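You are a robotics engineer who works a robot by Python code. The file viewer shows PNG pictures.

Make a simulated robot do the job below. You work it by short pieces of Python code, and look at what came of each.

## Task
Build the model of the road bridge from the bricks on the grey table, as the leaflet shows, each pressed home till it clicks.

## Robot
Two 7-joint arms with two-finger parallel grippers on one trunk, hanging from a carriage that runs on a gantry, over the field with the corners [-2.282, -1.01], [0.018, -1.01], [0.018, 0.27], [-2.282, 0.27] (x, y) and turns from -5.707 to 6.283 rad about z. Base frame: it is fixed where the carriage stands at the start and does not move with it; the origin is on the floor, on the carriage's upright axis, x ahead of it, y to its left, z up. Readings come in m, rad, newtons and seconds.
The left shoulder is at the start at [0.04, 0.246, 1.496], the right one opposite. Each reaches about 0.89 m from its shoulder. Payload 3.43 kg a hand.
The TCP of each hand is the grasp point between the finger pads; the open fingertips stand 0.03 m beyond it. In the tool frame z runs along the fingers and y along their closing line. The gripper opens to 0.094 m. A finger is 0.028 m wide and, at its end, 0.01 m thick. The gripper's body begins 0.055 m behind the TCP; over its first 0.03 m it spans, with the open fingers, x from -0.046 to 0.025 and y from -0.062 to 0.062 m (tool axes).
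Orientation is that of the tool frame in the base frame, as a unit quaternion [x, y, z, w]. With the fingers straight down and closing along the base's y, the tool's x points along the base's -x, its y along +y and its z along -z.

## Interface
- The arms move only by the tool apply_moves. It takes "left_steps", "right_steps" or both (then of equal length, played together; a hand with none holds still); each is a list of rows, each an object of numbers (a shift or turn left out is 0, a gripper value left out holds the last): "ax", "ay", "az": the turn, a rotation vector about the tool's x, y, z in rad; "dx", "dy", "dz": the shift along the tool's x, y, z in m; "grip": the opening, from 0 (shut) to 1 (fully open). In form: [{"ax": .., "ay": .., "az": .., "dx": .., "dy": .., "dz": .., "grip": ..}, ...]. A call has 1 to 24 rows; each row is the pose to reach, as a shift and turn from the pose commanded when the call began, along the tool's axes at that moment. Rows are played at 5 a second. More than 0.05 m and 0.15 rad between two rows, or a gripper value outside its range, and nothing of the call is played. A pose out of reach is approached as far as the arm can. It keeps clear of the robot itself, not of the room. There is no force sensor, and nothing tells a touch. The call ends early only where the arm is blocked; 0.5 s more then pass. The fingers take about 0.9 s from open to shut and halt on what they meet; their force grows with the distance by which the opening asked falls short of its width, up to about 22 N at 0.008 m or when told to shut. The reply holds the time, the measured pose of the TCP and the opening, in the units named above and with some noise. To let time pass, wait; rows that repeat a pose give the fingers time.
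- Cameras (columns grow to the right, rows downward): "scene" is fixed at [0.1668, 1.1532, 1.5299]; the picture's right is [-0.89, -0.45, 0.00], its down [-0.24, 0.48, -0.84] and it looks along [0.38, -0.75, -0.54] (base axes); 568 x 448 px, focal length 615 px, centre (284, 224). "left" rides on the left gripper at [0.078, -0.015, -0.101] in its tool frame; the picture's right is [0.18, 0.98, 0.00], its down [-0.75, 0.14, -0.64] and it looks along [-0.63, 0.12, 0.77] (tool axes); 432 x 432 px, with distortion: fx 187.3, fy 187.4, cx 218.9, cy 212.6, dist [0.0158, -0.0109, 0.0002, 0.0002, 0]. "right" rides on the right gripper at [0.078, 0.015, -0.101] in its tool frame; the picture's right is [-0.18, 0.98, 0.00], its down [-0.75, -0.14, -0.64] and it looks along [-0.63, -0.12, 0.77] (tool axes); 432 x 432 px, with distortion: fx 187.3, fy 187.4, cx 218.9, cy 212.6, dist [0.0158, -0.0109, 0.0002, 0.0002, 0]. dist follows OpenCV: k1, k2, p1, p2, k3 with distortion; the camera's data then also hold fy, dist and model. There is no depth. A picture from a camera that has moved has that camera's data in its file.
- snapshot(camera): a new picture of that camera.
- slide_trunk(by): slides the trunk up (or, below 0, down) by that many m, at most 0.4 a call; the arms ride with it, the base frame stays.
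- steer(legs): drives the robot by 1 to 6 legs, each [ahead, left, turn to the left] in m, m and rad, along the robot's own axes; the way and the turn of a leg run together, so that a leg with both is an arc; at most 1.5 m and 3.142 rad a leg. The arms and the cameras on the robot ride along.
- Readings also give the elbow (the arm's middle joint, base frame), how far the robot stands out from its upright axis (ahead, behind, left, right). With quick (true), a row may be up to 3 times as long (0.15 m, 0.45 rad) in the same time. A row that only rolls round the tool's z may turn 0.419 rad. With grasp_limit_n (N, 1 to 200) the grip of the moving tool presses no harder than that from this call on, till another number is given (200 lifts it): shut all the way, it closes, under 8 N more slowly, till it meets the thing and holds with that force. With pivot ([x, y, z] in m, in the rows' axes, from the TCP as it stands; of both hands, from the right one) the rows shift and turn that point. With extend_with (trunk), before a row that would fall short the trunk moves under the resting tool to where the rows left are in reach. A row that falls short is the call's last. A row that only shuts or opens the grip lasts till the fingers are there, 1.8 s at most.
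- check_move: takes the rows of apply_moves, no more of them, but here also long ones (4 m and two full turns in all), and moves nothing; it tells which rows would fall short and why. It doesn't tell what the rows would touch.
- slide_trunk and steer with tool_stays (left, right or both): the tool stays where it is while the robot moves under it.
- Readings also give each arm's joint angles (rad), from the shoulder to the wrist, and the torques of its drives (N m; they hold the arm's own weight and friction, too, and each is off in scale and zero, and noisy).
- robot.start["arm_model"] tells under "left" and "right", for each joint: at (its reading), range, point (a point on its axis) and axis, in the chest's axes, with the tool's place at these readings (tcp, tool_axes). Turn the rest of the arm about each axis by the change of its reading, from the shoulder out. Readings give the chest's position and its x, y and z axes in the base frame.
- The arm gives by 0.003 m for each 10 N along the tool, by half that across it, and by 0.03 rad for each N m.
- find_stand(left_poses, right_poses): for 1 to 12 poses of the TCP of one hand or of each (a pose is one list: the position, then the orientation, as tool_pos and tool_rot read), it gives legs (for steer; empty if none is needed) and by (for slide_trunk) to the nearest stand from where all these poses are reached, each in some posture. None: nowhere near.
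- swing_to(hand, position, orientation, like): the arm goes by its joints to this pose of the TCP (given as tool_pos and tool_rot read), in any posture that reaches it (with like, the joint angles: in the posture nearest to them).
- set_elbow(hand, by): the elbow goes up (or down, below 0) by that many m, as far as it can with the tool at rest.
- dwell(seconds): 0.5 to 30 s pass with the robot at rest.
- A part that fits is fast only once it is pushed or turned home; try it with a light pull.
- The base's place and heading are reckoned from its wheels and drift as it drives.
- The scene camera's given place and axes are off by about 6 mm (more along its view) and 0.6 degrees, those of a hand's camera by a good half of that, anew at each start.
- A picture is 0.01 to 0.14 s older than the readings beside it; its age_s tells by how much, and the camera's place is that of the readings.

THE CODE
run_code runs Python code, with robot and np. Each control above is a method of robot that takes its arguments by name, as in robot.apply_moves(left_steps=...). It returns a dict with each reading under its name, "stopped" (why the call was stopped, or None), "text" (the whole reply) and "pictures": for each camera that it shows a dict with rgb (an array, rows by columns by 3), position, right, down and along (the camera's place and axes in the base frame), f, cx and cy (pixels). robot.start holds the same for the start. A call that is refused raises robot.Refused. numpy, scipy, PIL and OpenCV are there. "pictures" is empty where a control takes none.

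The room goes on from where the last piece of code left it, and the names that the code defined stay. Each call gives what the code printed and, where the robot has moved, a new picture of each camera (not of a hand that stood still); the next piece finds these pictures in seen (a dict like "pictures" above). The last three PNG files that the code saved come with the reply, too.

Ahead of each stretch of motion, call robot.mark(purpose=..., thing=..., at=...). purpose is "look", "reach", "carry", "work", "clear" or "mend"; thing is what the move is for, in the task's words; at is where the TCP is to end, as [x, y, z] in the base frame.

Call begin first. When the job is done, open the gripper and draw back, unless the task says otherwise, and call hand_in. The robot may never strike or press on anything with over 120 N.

Request:
begin()

```text
The code runs in /workdir/runs/start0.
time_s: 0.0
left_tool_pos: [0.4376, 0.3944, 0.996]
left_tool_rot: [0.001, 1.0, -0.001, 0.0]
left_width: 0.0942
left_joint angles: [0.133, -0.014, 0.503, 1.606, -0.483, -1.733, -0.019]
left_joint torques: [11.86, 2.43, -0.52, 10.7, -0.01, -0.07, 0.08]
left_elbow: [0.1155, 0.2596, 1.1636]
right_tool_pos: [0.4908, -0.0711, 1.0096]
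right_tool_rot: [0.0, 1.0, 0.0, 0.0]
right_width: 0.0938
right_joint angles: [0.253, -0.108, -0.314, 1.445, -0.152, -1.721, 0.482]
right_joint torques: [15.07, -6.29, 0.03, 9.71, -0.04, -0.08, -0.11]
right_elbow: [0.1521, -0.1997, 1.1787]
trunk travel left (down, up): [-0.649, 0.132]
robot x, y, heading: [0.0009, -0.001, 0.0]
stands out: [0.542, 0.094, 0.456, 0.309]
chest position: [-0.0016, -0.0003, 1.4967]
chest axes: [[1.0, 0.0, 0.0], [0.0, 1.0, 0.0], [0.0, 0.0, 1.0]]
at 0 s; pictures: scene, right, left
```

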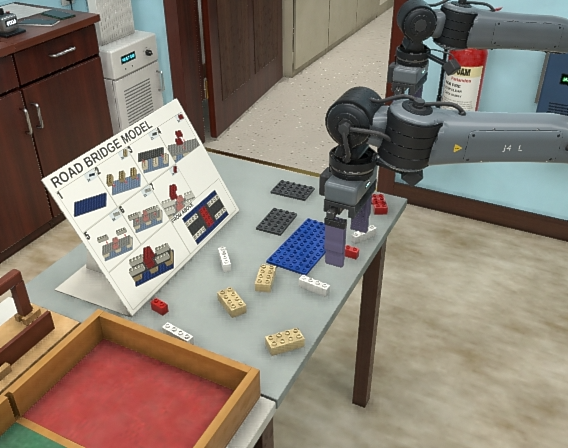

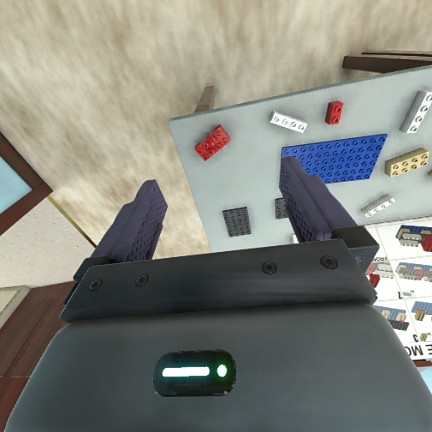

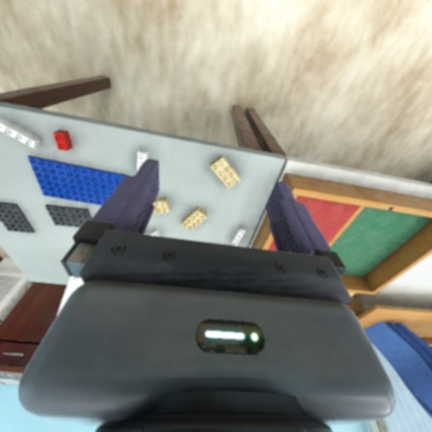

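```python
from PIL import Image
import cv2
print(robot.start.keys())
P=robot.start['pictures']
for k,v in P.items():
    print(k,{a:b for a,b in v.items() if a!='rgb'})
def save(name,arr,box=None,s=4):
    im=Image.fromarray(arr)
    if box: im=im.crop(box)
    im=im.resize((int(im.width*s),int(im.height*s)),Image.LANCZOS); im.save(name)
save('a.png',P['scene']['rgb'],(30,90,250,320),5)
save('b.png',P['scene']['rgb'],(130,160,420,380),4)
print(robot.start['arm_model'])
```

```text
dict_keys(['stopped', 'text', 'time_s', 'left_tool_pos', 'left_tool_rot', 'left_width', 'left_joint angles', 'left_joint torques', 'left_elbow', 'right_tool_pos', 'right_tool_rot', 'right_width', 'right_joint angles', 'right_joint torques', 'right_elbow', 'trunk travel left (down, up)', 'robot x, y, heading', 'stands out', 'chest position', 'chest axes', 'pictures', 'arm_model'])
scene {'position': array([0.1668, 1.1532, 1.5299]), 'right': array([-0.894 , -0.4481,  0.    ]), 'down': array([-0.2428,  0.4843, -0.8405]), 'along': array([ 0.3767, -0.7514, -0.5418]), 'f': 615.4, 'cx': 284.0, 'cy': 224.0, 'age_s': 0.037}
right {'position': array([ 0.4124, -0.0571,  1.1123]), 'right': array([1.835e-01, 9.830e-01, 3.000e-04]), 'down': array([ 0.7531, -0.1407,  0.6426]), 'along': array([ 0.6318, -0.1176, -0.7661]), 'f': 187.3, 'cx': 218.9, 'cy': 212.6, 'fy': 187.4, 'dist': array([ 0.0158, -0.0109,  0.0002,  0.0002,  0.    ]), 'model': 'radial', 'age_s': 0.024}
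left {'position': array([0.3605, 0.3795, 1.0972]), 'right': array([-1.847e-01,  9.828e-01, -8.000e-04]), 'down': array([0.7531, 0.142 , 0.6423]), 'along': array([ 0.6314,  0.118 , -0.7664]), 'f': 187.3, 'cx': 218.9, 'cy': 212.6, 'fy': 187.4, 'dist': array([ 0.0158, -0.0109,  0.0002,  0.0002,  0.    ]), 'model': 'radial', 'age_s': 0.029}
{'left': {'at': [0.13195, -0.01344, 0.50196, 1.605, -0.48293, -1.73276, -0.01937], 'range': [[-1.15192, 2.96706], [-0.40143, 2.56563], [-2.56563, 2.56563], [0.03491, 2.51327], [-1.46608, 1.46608], [-2.00713, 2.00713], [-3.00197, 3.00197]], 'point': [[0.04, 0.1732, 0.0], [0.04, 0.2462, 0.0], [0.0534, 0.2448, -0.1007], [0.1118, 0.2567, -0.3324], [0.3616, 0.393, -0.3229], [0.4387, 0.3945, -0.3103], [0.4387, 0.3945, -0.3653]], 'axis': [[0.0, -1.0, 0.0], [0.9913, 0.0, 0.1316], [-0.1316, 0.0134, 0.9912], [0.4754, -0.8766, 0.075], [-0.1612, -0.003, 0.9869], [0.0195, -0.9998, 0.0001], [0.0001, 0.0001, 1.0]], 'slides': [False, False, False, False, False, False, False], 'tcp': [0.4387, 0.3945, -0.5003], 'tool_axes': [[-1.0, -0.0002, 0.0001], [-0.0002, 1.0, -0.0001], [-0.0001, -0.0001, -1.0]]}, 'right': {'at': [0.25237, -0.10873, -0.31416, 1.44583, -0.15115, -1.72107, 0.48084], 'range': [[-1.15192, 2.96706], [-0.40143, 2.56563], [-2.56563, 2.56563], [0.03491, 2.51327], [-1.46608, 1.46608], [-2.00713, 2.00713], [-3.00197, 3.00197]], 'point': [[0.04, -0.1732, 0.0], [0.04, -0.2462, 0.0], [0.0652, -0.2351, -0.0978], [0.1526, -0.1998, -0.3177], [0.4218, -0.1075, -0.3067], [0.4903, -0.0718, -0.295], [0.4903, -0.0718, -0.35]], 'axis': [[0.0, -1.0, 0.0], [-0.9683, 0.0, -0.2497], [0.2482, 0.1086, -0.9626], [0.325, -0.9454, -0.0228], [0.1326, 0.0694, -0.9887], [0.4622, -0.8868, -0.0003], [-0.0002, 0.0003, -1.0]], 'slides': [False, False, False, False, False,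 False, False], 'tcp': [0.4903, -0.0718, -0.485], 'tool_axes': [[-1.0, 0.0004, 0.0002], [0.0004, 1.0, 0.0003], [-0.0002, 0.0003, -1.0]]}}
at 0 s; pictures: a.png, b.png
```

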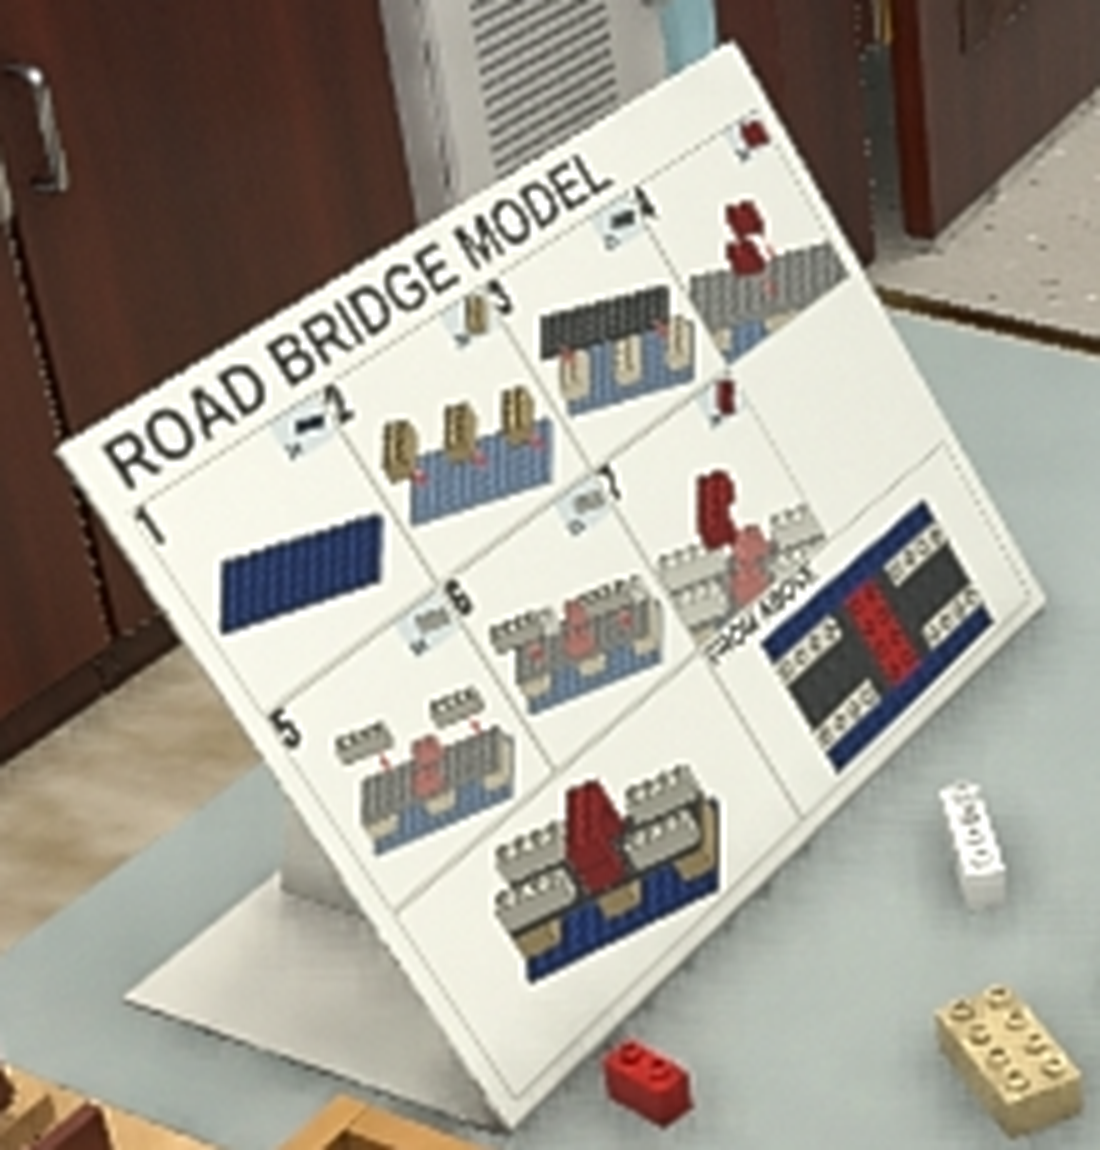

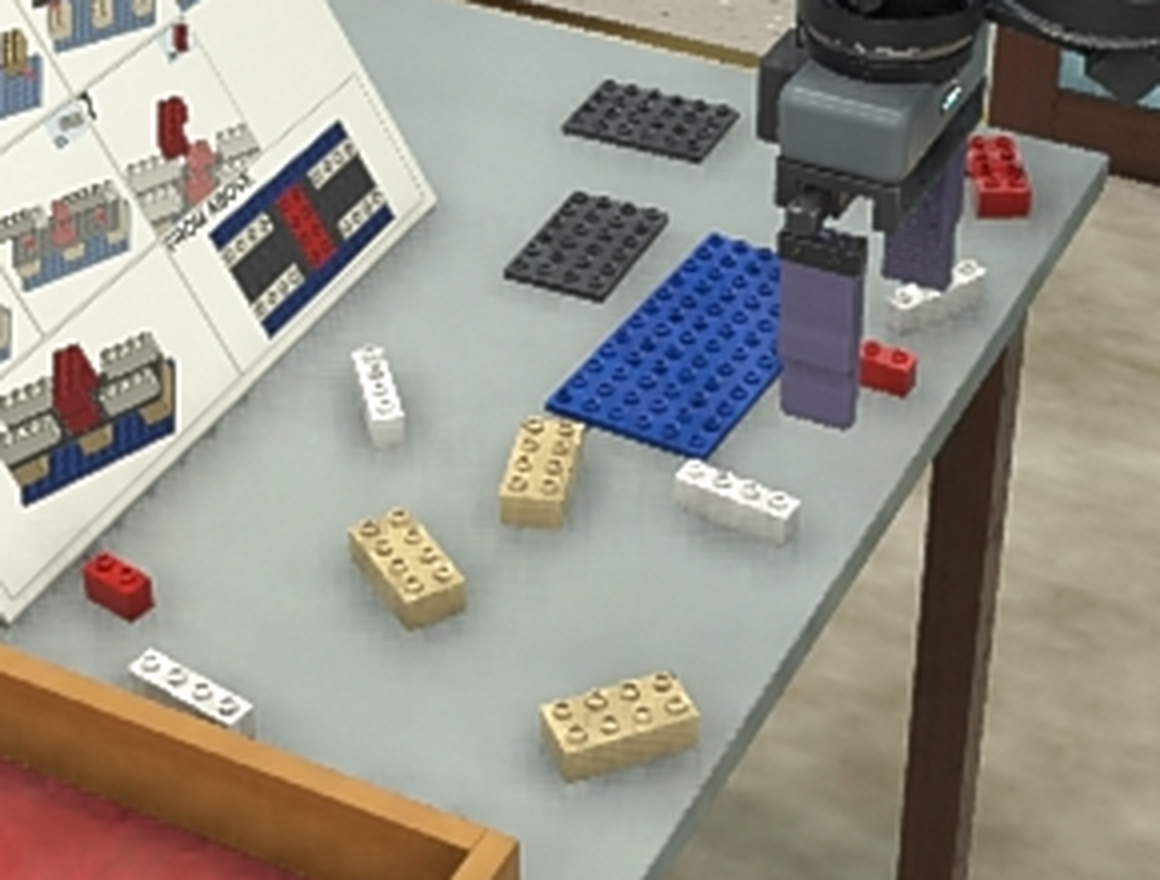

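```python
def avg(cam,n=12):
    acc=None
    for i in range(n):
        r=robot.snapshot(camera=cam)
        p=r['pictures'][cam]
        acc=p['rgb'].astype(float) if acc is None else acc+p['rgb']
    q=dict(p); q['rgb']=np.clip(acc/n+.5,0,255).astype(np.uint8)
    return q
S0=avg('scene',16); L0=avg('left',8); R0=avg('right',8)
src=np.float32([[30+57/5,90+445/5],[30+730/5,90+40/5],[30+1043/5,90+603/5],[30+512/5,90+1128/5]])-0.5
dst=np.float32([[0,0],[1400,0],[1400,1100],[0,1100]])
H=cv2.getPerspectiveTransform(src,dst)
w=cv2.warpPerspective(S0['rgb'],H,(1400,1100),flags=cv2.INTER_LANCZOS4)
Image.fromarray(w).save('a.png')
save('b.png',R0['rgb'],(160,60,432,380),4)
save('c.png',L0['rgb'],(0,80,300,300),4)
print(robot.snapshot(camera='scene')['text'])
```

```text
taken
at 0 s; pictures: a.png, b.png, c.png
```

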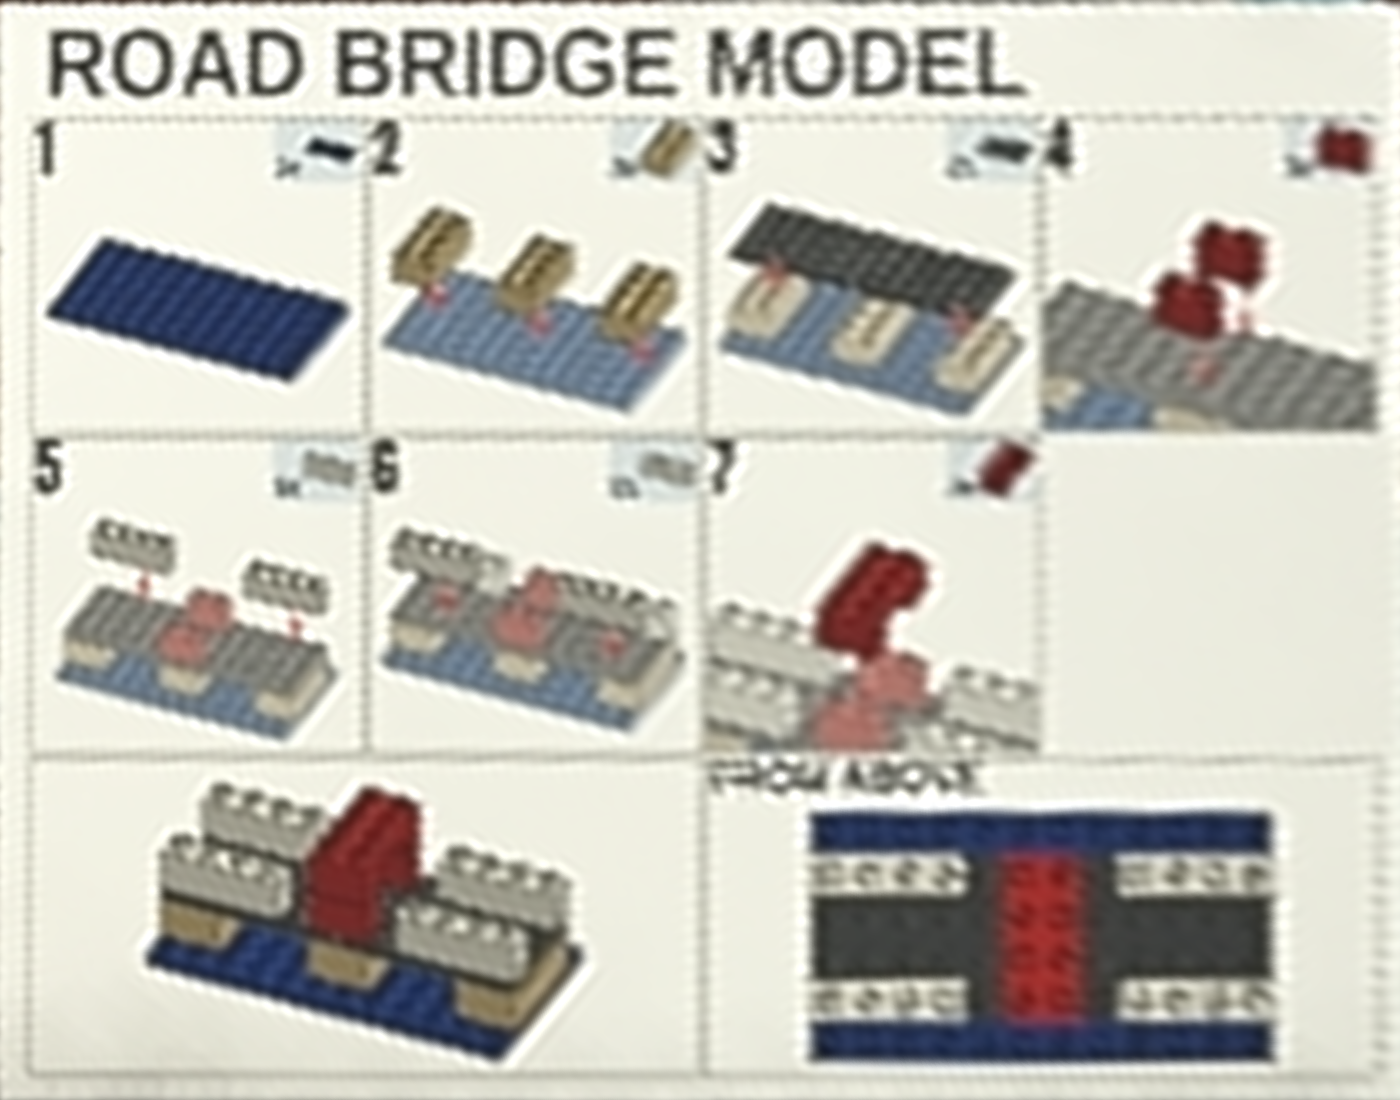

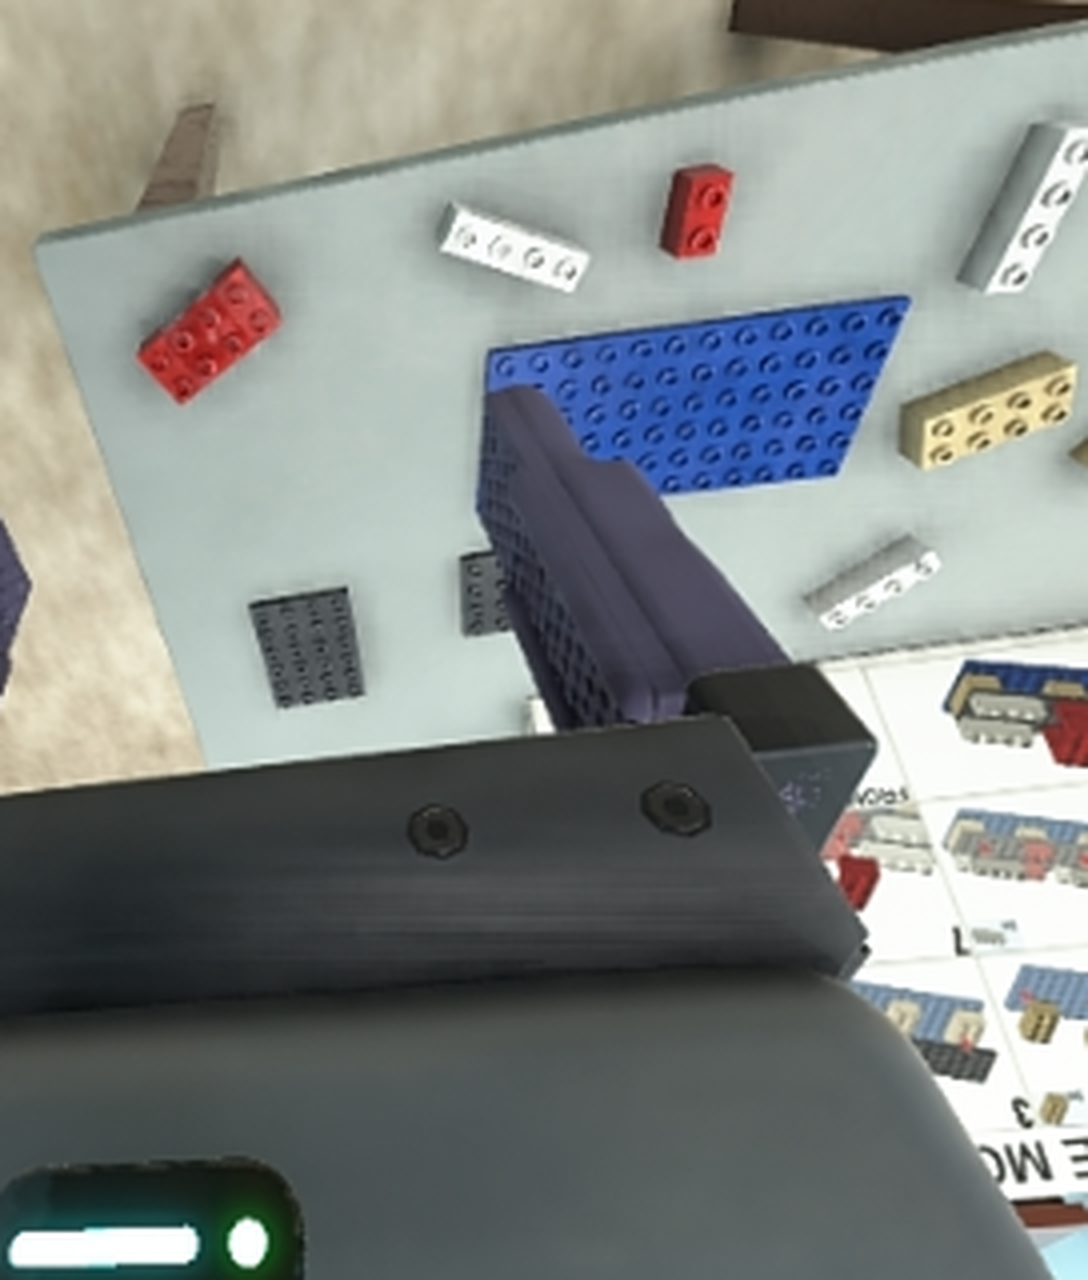

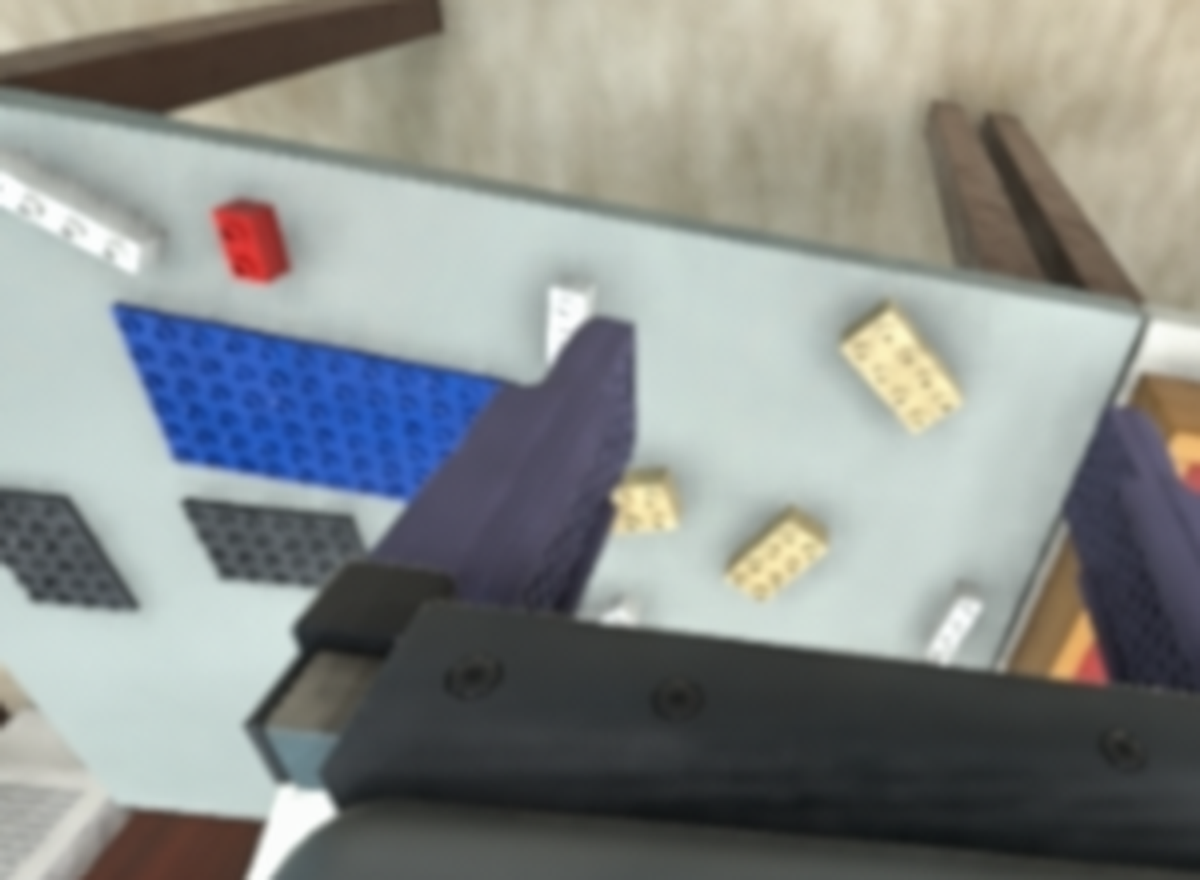

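```python
from scipy.spatial.transform import Rotation as Rot
from scipy.optimize import least_squares
def camR(c): 
    M=np.array([c['right'],c['down'],c['along']],float)
    u,s,vt=np.linalg.svd(M); return u@vt
def Kmat(c): return np.array([[c['f'],0,c['cx']],[0,c.get('fy',c['f']),c['cy']],[0,0,1.]])
def proj(c,X):
    X=np.atleast_2d(X); Y=(X-c['position'])@camR(c).T
    x=Y[:,0]/Y[:,2]; y=Y[:,1]/Y[:,2]
    if 'dist' in c:
        k1,k2,p1,p2,k3=c['dist']; r2=x*x+y*y; g=1+k1*r2+k2*r2*r2
        x,y=x*g+2*p1*x*y+p2*(r2+2*x*x), y*g+p1*(r2+2*y*y)+2*p2*x*y
    return np.c_[c['f']*x+c['cx'],c.get('fy',c['f'])*y+c['cy']]
def ray(c,uv):
    uv=np.atleast_2d(np.array(uv,float))
    n=cv2.undistortPoints(uv.reshape(-1,1,2),Kmat(c),np.array(c.get('dist',np.zeros(5)),float)).reshape(-1,2)
    d=np.c_[n,np.ones(len(n))]@camR(c); return d/np.linalg.norm(d,axis=1)[:,None]
def onz(c,uv,z):
    d=ray(c,uv); t=(z-c['position'][2])/d[:,2]; return c['position']+d*t[:,None]
def tri(obs):
    A=np.zeros((3,3));b=np.zeros(3)
    for c,uv in obs:
        d=ray(c,uv)[0]; M=np.eye(3)-np.outer(d,d); A+=M;b+=M@c['position']
    X=np.linalg.solve(A,b); return X,[np.round(proj(c,X)[0]-uv,1) for c,uv in obs]
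sb=lambda u,v:np.array([130+u/4,160+v/4])
rb=lambda u,v:np.array([160+u/4,60+v/4])
lb=lambda u,v:np.array([u/4,80+v/4])
print('near-left',tri([(S0,sb(703,453)),(R0,rb(910,297))]))
print('far-left',tri([(S0,sb(547,405)),(R0,rb(836,475))]))
print('far-right',tri([(S0,sb(714,235)),(L0,lb(175,460))]))
print('near-right',tri([(L0,lb(115,304)),(R0,rb(489,351))]))
print('table corner',tri([(S0,sb(1108,158)),(R0,rb(36,245))]))
print('grey',tri([(S0,sb(701,155)),(R0,rb(347,589)),(L0,lb(68,495))]))
```

```text
near-left (array([0.58010385, 0.22695983, 0.7551779 ]), [array([0.3, 0.2]), array([-0. ,  0.5])])
far-left (array([0.67376966, 0.22387974, 0.75368787]), [array([-0., -0.]), array([-0., -0.])])
far-right (array([0.65211932, 0.05774494, 0.77095932]), [array([0.3, 0.7]), array([-0.5,  0.7])])
near-right (array([0.57629937, 0.04124175, 0.74372231]), [array([-0.2, -1. ]), array([0.2, 1. ])])
table corner (array([ 0.48423325, -0.16029595,  0.75378986]), [array([-0.1, -0. ]), array([-0.1, -0.2])])
grey (array([ 0.70818822, -0.04083126,  0.75177577]), [array([-0.6,  2.7]), array([0.6, 0.8]), array([-4.2,  0.4])])
at 0 s; pictures: none, as the robot has not moved
```

```python
def ortho(c,z,x0,x1,y0,y1,res=0.0005,grid=0.05):
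    # picture: up = +x, left = +y
    xs=np.arange(x1,x0,-res); ys=np.arange(y1,y0,-res)
    YY,XX=np.meshgrid(ys,xs)
    uv=proj(c,np.c_[XX.ravel(),YY.ravel(),np.full(XX.size,z)]).astype(np.float32)
    im=cv2.remap(c['rgb'],uv[:,0].reshape(XX.shape),uv[:,1].reshape(XX.shape),cv2.INTER_CUBIC)
    im=np.ascontiguousarray(im)
    if grid:
        for x in np.arange(np.ceil(x0/grid)*grid,x1,grid):
            r=int(round((x1-x)/res)); cv2.line(im,(0,r),(12,r),(255,0,255),1); cv2.putText(im,'%.3f'%x,(14,r+4),0,0.4,(255,0,255),1)
            for y in np.arange(np.ceil(y0/grid)*grid,y1,grid):
                q=int(round((y1-y)/res)); cv2.drawMarker(im,(q,r),(255,0,255),cv2.MARKER_CROSS,6,1)
        for y in np.arange(np.ceil(y0/grid)*grid,y1,grid):
            q=int(round((y1-y)/res)); cv2.putText(im,'%.3f'%y,(q-16,12),0,0.4,(255,0,255),1)
    return im
Image.fromarray(ortho(S0,0.769,0.42,0.95,-0.22,0.62,0.0006)).save('a.png')
Image.fromarray(ortho(R0,0.769,0.42,0.95,-0.22,0.62,0.0006)).save('b.png')
Image.fromarray(ortho(L0,0.769,0.42,0.95,-0.22,0.62,0.0006)).save('c.png')
```

```text
at 0 s; pictures: a.png, b.png, c.png
```

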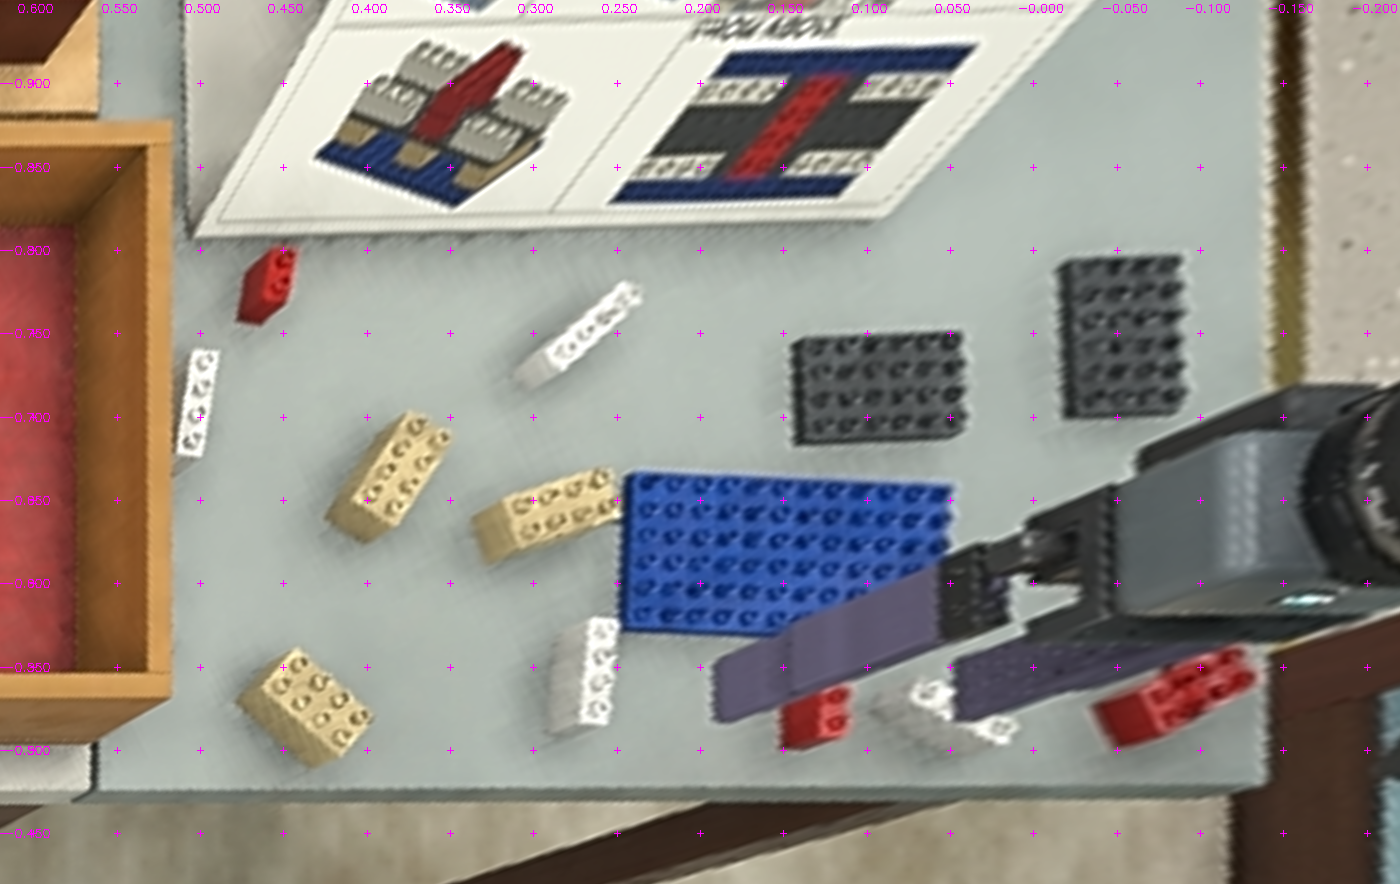

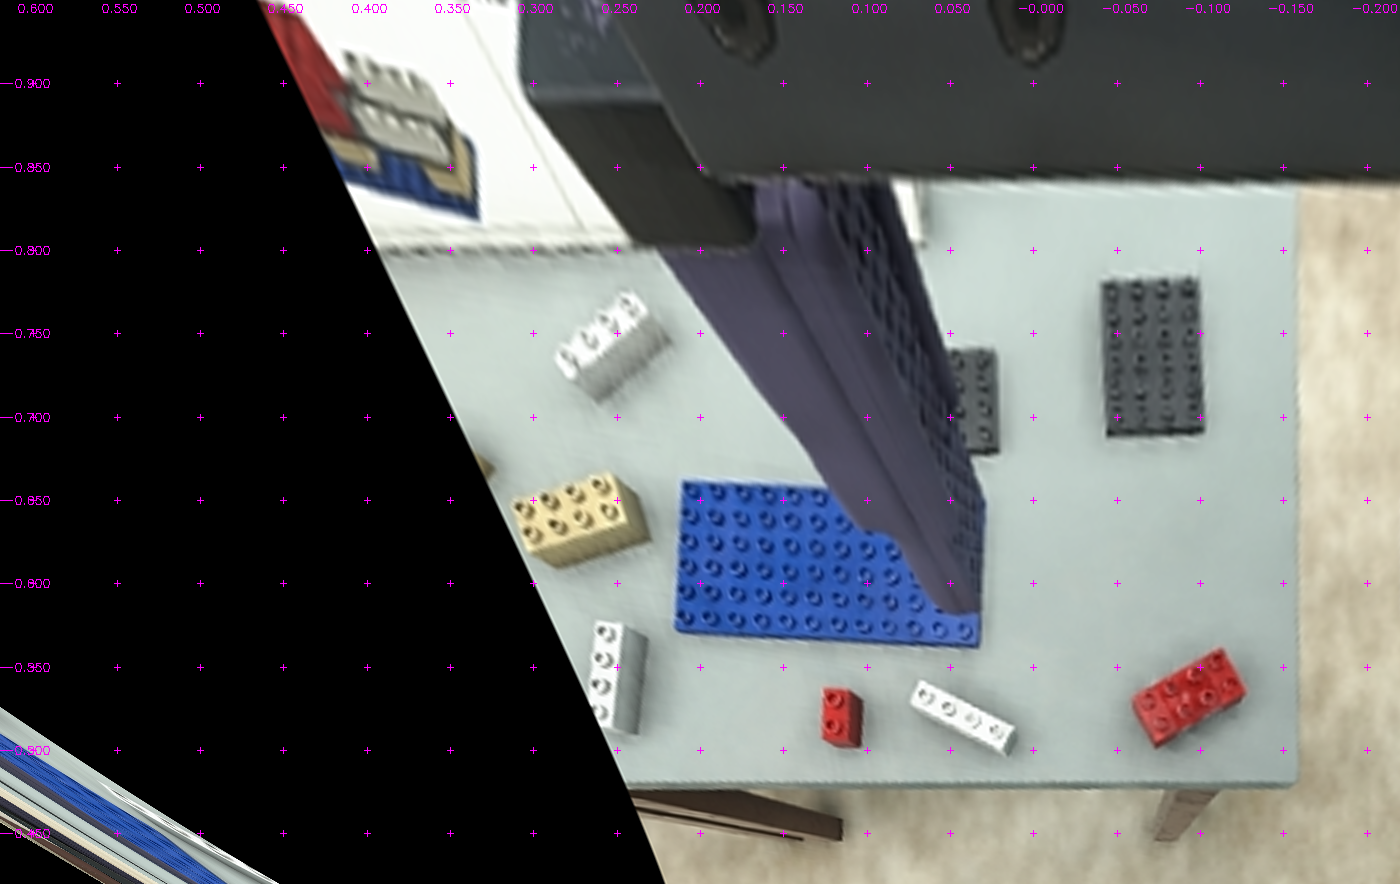

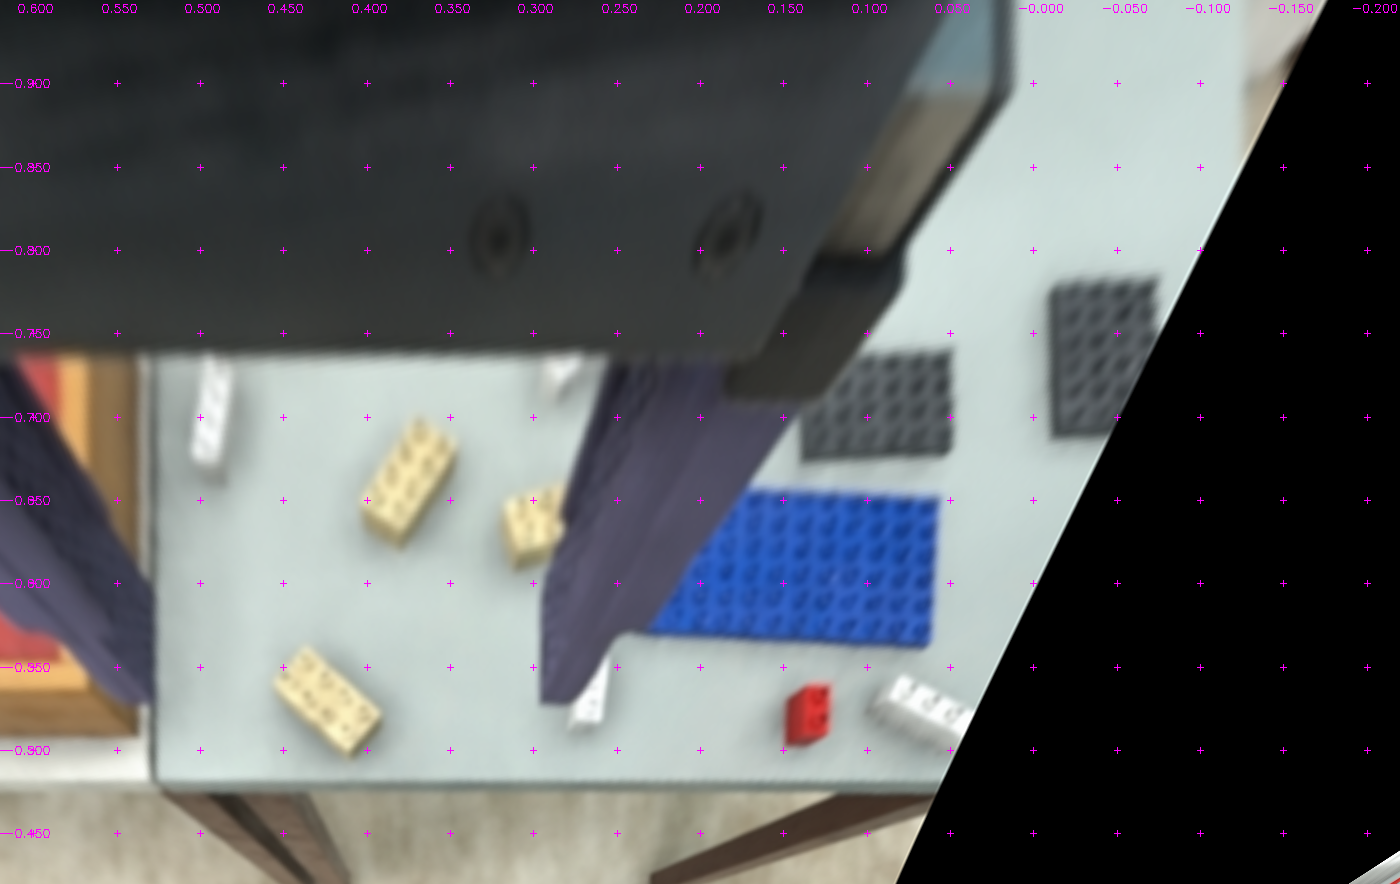

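```python
AM=robot.start['arm_model']
def fk(hand,q,allpts=False):
    m=AM[hand]; Rm=np.eye(3); t=np.zeros(3); pts=[]
    for i in range(7):
        p=np.array(m['point'][i]); a=np.array(m['axis'][i]); a=a/np.linalg.norm(a)
        pts.append(Rm@p+t)
        Ri=Rot.from_rotvec(a*(q[i]-m['at'][i])).as_matrix()
        t=t+Rm@(p-Ri@p); Rm=Rm@Ri
    T=Rm@np.array(m['tcp'])+t; Ro=Rm@np.array(m['tool_axes']).T
    return (T,Ro,pts) if allpts else (T,Ro)
R_DOWN=np.diag([-1.,1,-1])
def Rz(d): return Rot.from_euler('z',d,degrees=True).as_matrix()
def Rdown(psi): return Rz(psi)@R_DOWN
def ik(hand,p,Rt,q0,w=0.02):
    rg=np.array(AM[hand]['range']); mid=rg.mean(1); half=(rg[:,1]-rg[:,0])/2
    def f(q):
        T,Ro=fk(hand,q); return np.r_[(T-p)*10,Rot.from_matrix(Ro@Rt.T).as_rotvec()*3,w*((q-mid)/half)**3]
    s=least_squares(f,np.clip(q0,rg[:,0]+1e-3,rg[:,1]-1e-3),bounds=(rg[:,0],rg[:,1]),max_nfev=40)
    return s.x,np.linalg.norm(s.fun[:6])/10,np.min(np.minimum(s.x-rg[:,0],rg[:,1]-s.x))
T={'tanA':(0.642,0.281,0.785,-71),'tanB':(0.668,0.378,.785,-33),'tanC':(0.528,0.427,.785,48),'g1':(0.715,0.078,.782,93),'g2':(0.745,-0.065,.782,1),
 'ra':(0.522,0.119,.785,0),'rb':(0.788,0.449,.785,-5),'w1':(0.547,0.259,.785,-4),'w2':(.52,.043,.785,62),'w3':(.756,.26,.785,127),'w4':(.708,.499,.785,-9),'R':(.532,-.095,.785,-62),
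 'p0':(.625,.05,.87,-3),'p1':(.625,.21,.87,-3),'p2':(.625,.13,.89,87)}
q0=np.array(AM['right']['at'])
for (bx,by,th,zc) in [(0.01,0.26,45,1.25),(0.01,0.26,55,1.28),(0.01,0.26,65,1.30)]:
    print(bx,by,th,zc)
    for k,(x,y,z,ps) in T.items():
        p=Rz(-th)@(np.array([x,y,z])-[bx,by,zc])
        q,e,mg=ik('right',p,Rdown(ps-th),q0)
        print('  ',k,np.round(q,2),round(e,4),round(mg,2))
for i in range(4):
    print(robot.snapshot(camera='right')['pictures']['right']['position'])
print(robot.snapshot(camera='right').keys())
```

```text
0.01 0.26 45 1.25
   tanA [ 0.19  0.15  0.26  1.56  0.42 -1.8   1.33] 0.0 0.2
   tanB [ 0.42  0.13  0.12  1.28  0.45 -1.72  0.76] 0.0 0.28
   tanC [ 0.18  0.08 -0.15  1.63  0.42 -1.82 -0.33] 0.0 0.19
   g1 [ 0.26  0.25  0.93  1.38 -0.36 -1.75 -1.43] 0.0 0.26
   g2 [ 0.32  0.51  0.91  1.03  0.69 -1.63 -0.92] 0.0 0.38
   ra [-0.29  0.04  0.49  2.04  0.63 -1.86 -0.29] 0.0 0.15
   rb [ 1.07  0.23  0.12  0.18 -0.   -1.24  0.61] 0.0153 0.15
   w1 [-0.09  0.11  0.19  1.89  0.47 -1.85  0.22] 0.0 0.15
   w2 [-0.27 -0.02  0.73  2.02  0.61 -1.86 -1.61] 0.0 0.15
   w3 [ 0.53  0.32  0.57  1.   -0.77 -1.63 -1.3 ] 0.0 0.38
   w4 [ 0.87  0.16  0.05  0.55 -0.42 -1.41  1.21] 0.0 0.51
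   R [-0.1   0.02  1.22  1.84  0.38 -1.85  0.29] 0.0 0.16
   p0 [ 0.08  0.11  0.94  1.9  -0.   -2.01 -0.1 ] 0.0114 0.0
   p1 [ 0.13  0.08  0.55  1.88  0.   -2.01  0.28] 0.0104 0.0
   p2 [ 0.09  0.08  0.74  1.95 -0.   -2.01 -1.48] 0.0253 0.0
0.01 0.26 55 1.28
   tanA [ 0.06  0.13  0.5   1.61  0.49 -1.75  1.21] 0.0 0.26
   tanB [ 0.27  0.16  0.34  1.37  0.48 -1.69  0.69] 0.0 0.32
   tanC [ 0.04  0.09  0.04  1.7   0.5  -1.76 -0.41] 0.0 0.25
   g1 [ 0.16  0.27  1.22  1.37 -0.53 -1.68 -1.37] 0.0 0.32
   g2 [ 0.16  0.51  1.26  1.03  0.44 -1.57 -0.8 ] 0.0 0.44
   ra [-0.31 -0.08  0.72  2.01  0.8  -1.77 -0.54] 0.0 0.23
   rb [ 0.85  0.37  0.3   0.4  -0.02 -1.31  0.6 ] 0.0 0.37
   w1 [-0.2   0.05  0.39  1.91  0.64 -1.78  0.03] 0.0 0.23
   w2 [-0.24 -0.14  1.02  1.97  0.71 -1.77 -1.84] 0.0 0.23
   w3 [ 0.35  0.36  0.81  1.1  -0.76 -1.6  -1.37] 0.0 0.4
   w4 [ 0.64  0.25  0.27  0.81 -0.43 -1.48  1.18] 0.0 0.52
   R [-0.09  0.    1.48  1.75  0.5  -1.77  0.07] 0.0 0.24
   p0 [-0.03  0.1   1.14  1.89  0.17 -1.98 -0.29] 0.0 0.02
   p1 [-0.02  0.12  0.7   1.92  0.26 -1.99  0.07] 0.0 0.02
   p2 [ 0.03  0.05  1.01  1.97  0.   -2.01 -1.57] 0.0081 0.0
0.01 0.26 65 1.3
   tanA [-0.02  0.08  0.75  1.64  0.57 -1.7   1.06] 0.0 0.3
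   tanB [ 0.15  0.16  0.58  1.44  0.52 -1.66  0.6 ] 0.0 0.34
   tanC [-0.09  0.06  0.24  1.76  0.6  -1.72 -0.53] 0.0 0.29
   g1 [ 0.06  0.29  1.49  1.33 -0.6  -1.63 -1.38] 0.0 0.38
   g2 [ 0.06  0.59  1.57  0.89  0.62 -1.46 -1.07] 0.0 0.55
   ra [-0.25 -0.2   1.04  1.96  0.88 -1.71 -0.79] 0.0 0.2
   rb [ 0.64  0.39  0.57  0.65  0.36 -1.38  0.19] 0.0 0.62
   w1 [-0.25 -0.06  0.63  1.91  0.77 -1.72 -0.18] 0.0 0.29
   w2 [-0.11 -0.22  1.41  1.91  0.61 -1.71 -1.96] 0.0 0.18
   w3 [ 0.2   0.37  1.07  1.15 -0.76 -1.58 -1.43] 0.0 0.43
   w4 [ 0.52  0.22  0.44  0.95  0.62 -1.49  0.19] 0.0 0.51
   R [-0.09  0.04  1.74  1.63  0.65 -1.71 -0.17] 0.0 0.3
   p0 [-0.05  0.07  1.43  1.86  0.17 -1.93 -0.4 ] 0.0 0.08
   p1 [-0.11  0.06  0.95  1.94  0.33 -1.94 -0.06] 0.0 0.06
   p2 [-0.03  0.03  1.26  1.97  0.09 -1.99 -1.73] 0.0 0.02
[ 0.4124 -0.0571  1.1123]
[ 0.4124 -0.0571  1.1123]
[ 0.4124 -0.0571  1.1123]
[ 0.4124 -0.0571  1.1123]
dict_keys(['stopped', 'text', 'taken', 'pictures'])
at 0 s; pictures: none, as the robot has not moved
```

```python
save('a.png',L0['rgb'],None,2.5)
save('b.png',S0['rgb'],(0,240,320,448),4)
```

```text
at 0 s; pictures: a.png, b.png
```

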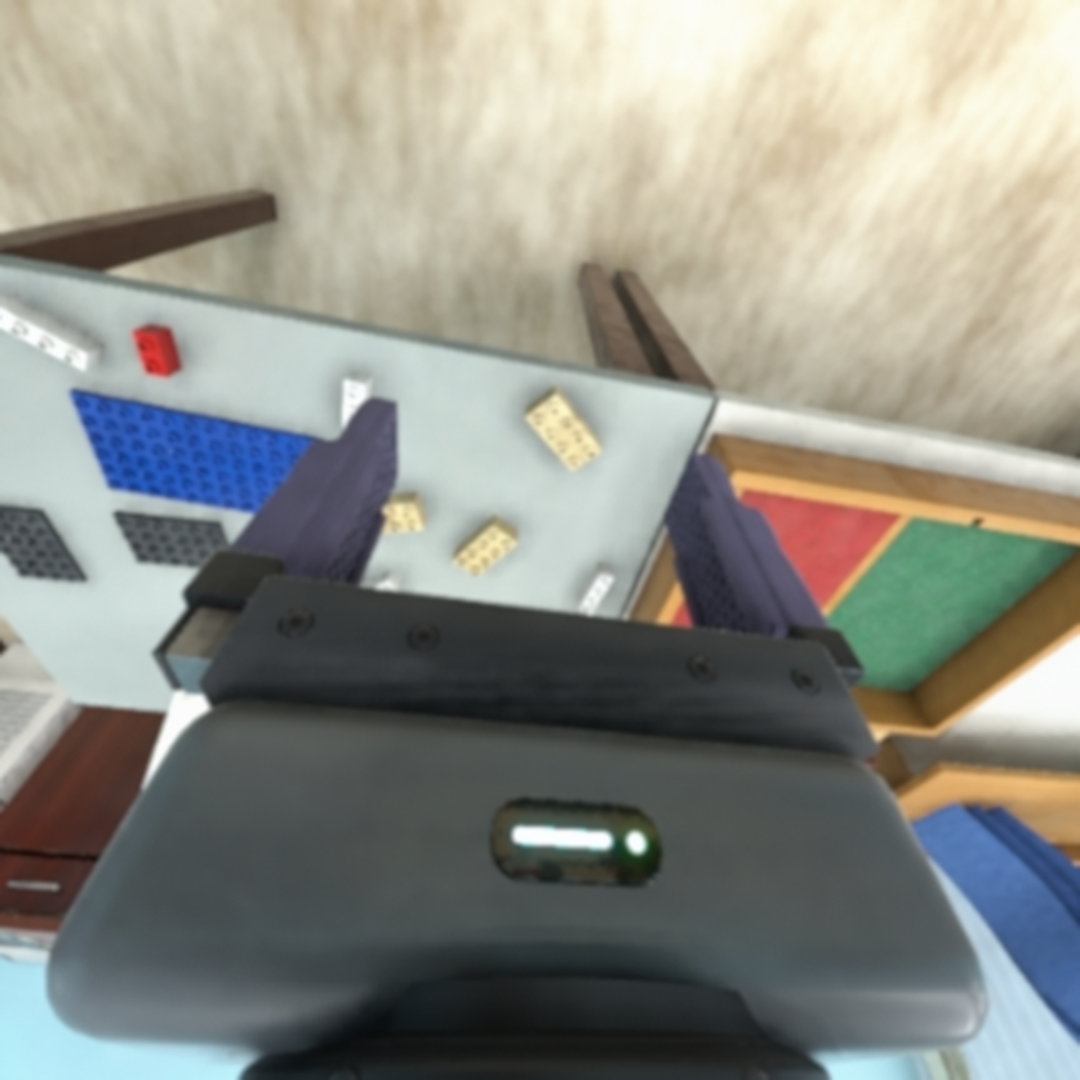

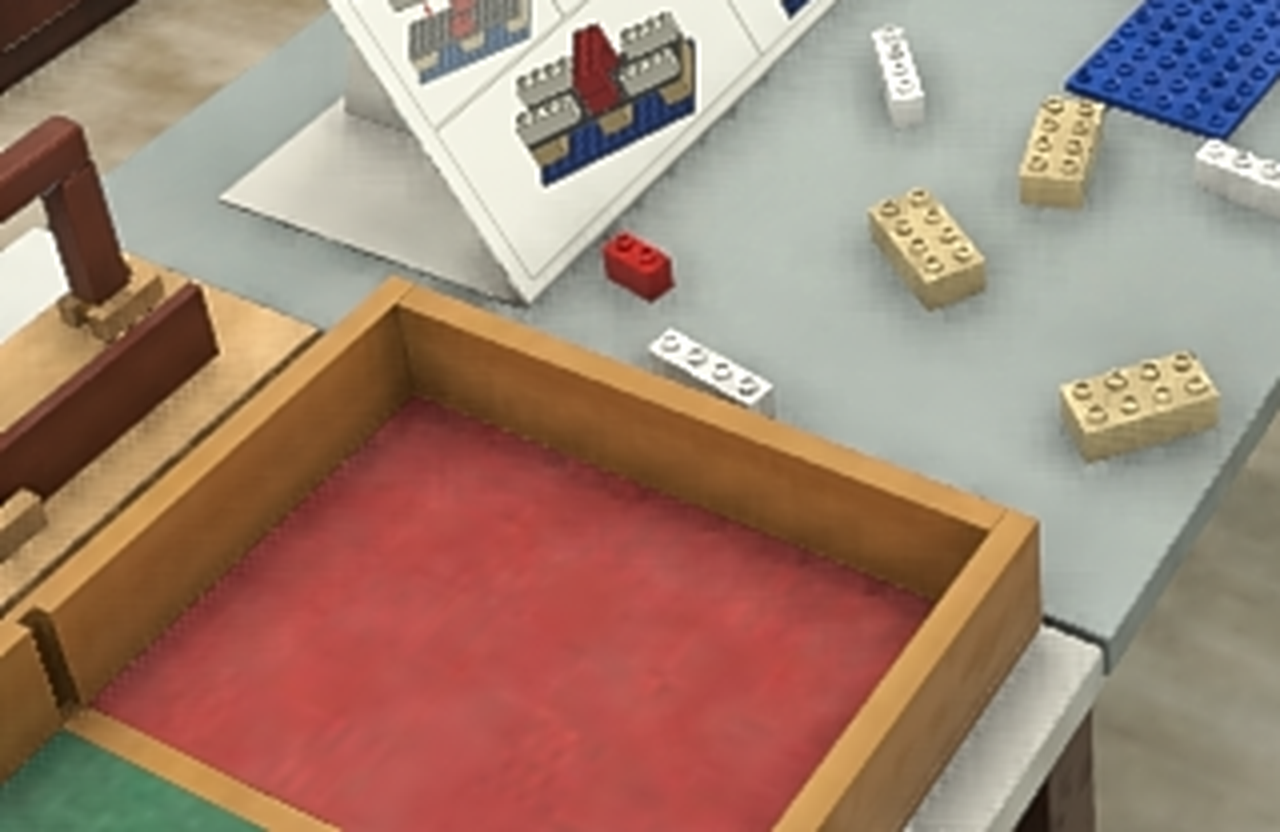

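```python
Image.fromarray(ortho(L0,0.0,-0.8,1.2,-0.6,2.2,0.003,0.2)).save('a.png')
print(onz(L0,[[431,0],[300,0],[216,0],[100,0],[431,100]],0).round(2))
best=[]
for th in (50,60,70):
  for by in (0.18,0.26):
    for zc in (1.30,1.34,1.38):
        out=[]
        for k,(x,y,z,ps) in T.items():
            p=Rz(-th)@(np.array([x,y,z])-[0.01,by,zc])
            q,e,mg=ik('right',p,Rdown(ps-th),q0)
            out.append((k,e,mg))
        print(th,by,zc,[(k,round(e,3)) for k,e,m in out if e>0.001],sorted([(round(m,2),k) for k,e,m in out])[:4])
def quat(Rm): return Rot.from_matrix(Rm).as_quat().tolist()
ps=[[x,y,z]+quat(Rdown(p)) for k,(x,y,z,p) in T.items() if k in ('tanC','g1','g2','ra','rb','w2','w4','R','p0','p1','p2')]
print(robot.find_stand(right_poses=ps)['text'])
```

```text
[[ 0.02  1.18  0.  ]
 [ 0.14  0.66  0.  ]
 [ 0.2   0.34  0.  ]
 [ 0.28 -0.11  0.  ]
 [ 0.33  1.47  0.  ]]
50 0.18 1.3 [('rb', np.float64(0.052)), ('w4', np.float64(0.027))] [(np.float64(0.03), 'p2'), (np.float64(0.07), 'p0'), (np.float64(0.09), 'p1'), (np.float64(0.14), 'rb')]
50 0.18 1.34 [('rb', np.float64(0.068)), ('w4', np.float64(0.044))] [(np.float64(0.13), 'p2'), (np.float64(0.14), 'rb'), (np.float64(0.14), 'w4'), (np.float64(0.18), 'p0')]
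50 0.18 1.38 [('rb', np.float64(0.086)), ('w4', np.float64(0.062))] [(np.float64(0.14), 'rb'), (np.float64(0.14), 'w4'), (np.float64(0.24), 'p2'), (np.float64(0.29), 'p0')]
50 0.26 1.3 [('rb', np.float64(0.018))] [(np.float64(0.02), 'p2'), (np.float64(0.08), 'p0'), (np.float64(0.08), 'p1'), (np.float64(0.14), 'rb')]
50 0.26 1.34 [('rb', np.float64(0.035)), ('w4', np.float64(0.005))] [(np.float64(0.13), 'p2'), (np.float64(0.14), 'rb'), (np.float64(0.15), 'w4'), (np.float64(0.18), 'p1')]
50 0.26 1.38 [('rb', np.float64(0.053)), ('w4', np.float64(0.024))] [(np.float64(0.14), 'rb'), (np.float64(0.14), 'w4'), (np.float64(0.24), 'p2'), (np.float64(0.29), 'p0')]
60 0.18 1.3 [('rb', np.float64(0.022))] [(np.float64(0.01), 'p2'), (np.float64(0.07), 'p0'), (np.float64(0.07), 'p1'), (np.float64(0.14), 'rb')]
60 0.18 1.34 [('rb', np.float64(0.039)), ('w4', np.float64(0.013))] [(np.float64(0.12), 'p2'), (np.float64(0.14), 'rb'), (np.float64(0.15), 'w4'), (np.float64(0.17), 'p0')]
60 0.18 1.38 [('rb', np.float64(0.057)), ('w4', np.float64(0.032))] [(np.float64(0.14), 'rb'), (np.float64(0.14), 'w4'), (np.float64(0.23), 'p2'), (np.float64(0.25), 'ra')]
60 0.26 1.3 [] [(np.float64(0.02), 'p2'), (np.float64(0.07), 'p1'), (np.float64(0.08), 'p0'), (np.float64(0.21), 'w2')]
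60 0.26 1.34 [('rb', np.float64(0.008))] [(np.float64(0.13), 'p2'), (np.float64(0.15), 'rb'), (np.float64(0.17), 'p1'), (np.float64(0.18), 'p0')]
60 0.26 1.38 [('rb', np.float64(0.027))] [(np.float64(0.14), 'rb'), (np.float64(0.15), 'ra'), (np.float64(0.24), 'p2'), (np.float64(0.25), 'w2')]
70 0.18 1.3 [] [(np.float64(0.01), 'p2'), (np.float64(0.06), 'p1'), (np.float64(0.07), 'p0'), (np.float64(0.15), 'w2')]
70 0.18 1.34 [('rb', np.float64(0.014))] [(np.float64(0.12), 'p2'), (np.float64(0.13), 'w2'), (np.float64(0.14), 'ra'), (np.float64(0.15), 'rb')]
70 0.18 1.38 [('rb', np.float64(0.033)), ('w4', np.float64(0.006))] [(np.float64(0.11), 'ra'), (np.float64(0.14), 'rb'), (np.float64(0.15), 'w4'), (np.float64(0.19), 'w2')]
70 0.26 1.3 [] [(np.float64(0.02), 'p2'), (np.float64(0.06), 'p1'), (np.float64(0.08), 'p0'), (np.float64(0.16), 'ra')]
70 0.26 1.34 [] [(np.float64(0.13), 'p2'), (np.float64(0.15), 'ra'), (np.float64(0.17), 'p1'), (np.float64(0.19), 'p0')]
70 0.26 1.38 [('rb', np.float64(0.006))] [(np.float64(0.15), 'rb'), (np.float64(0.18), 'ra'), (np.float64(0.18), 'w1'), (np.float64(0.24), 'p2')]
legs: [[0.0182, 0.2669, 0.0], [0.0, 0.0, 1.047]]
by: -0.5
at 0 s; pictures: scene, a.png
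```

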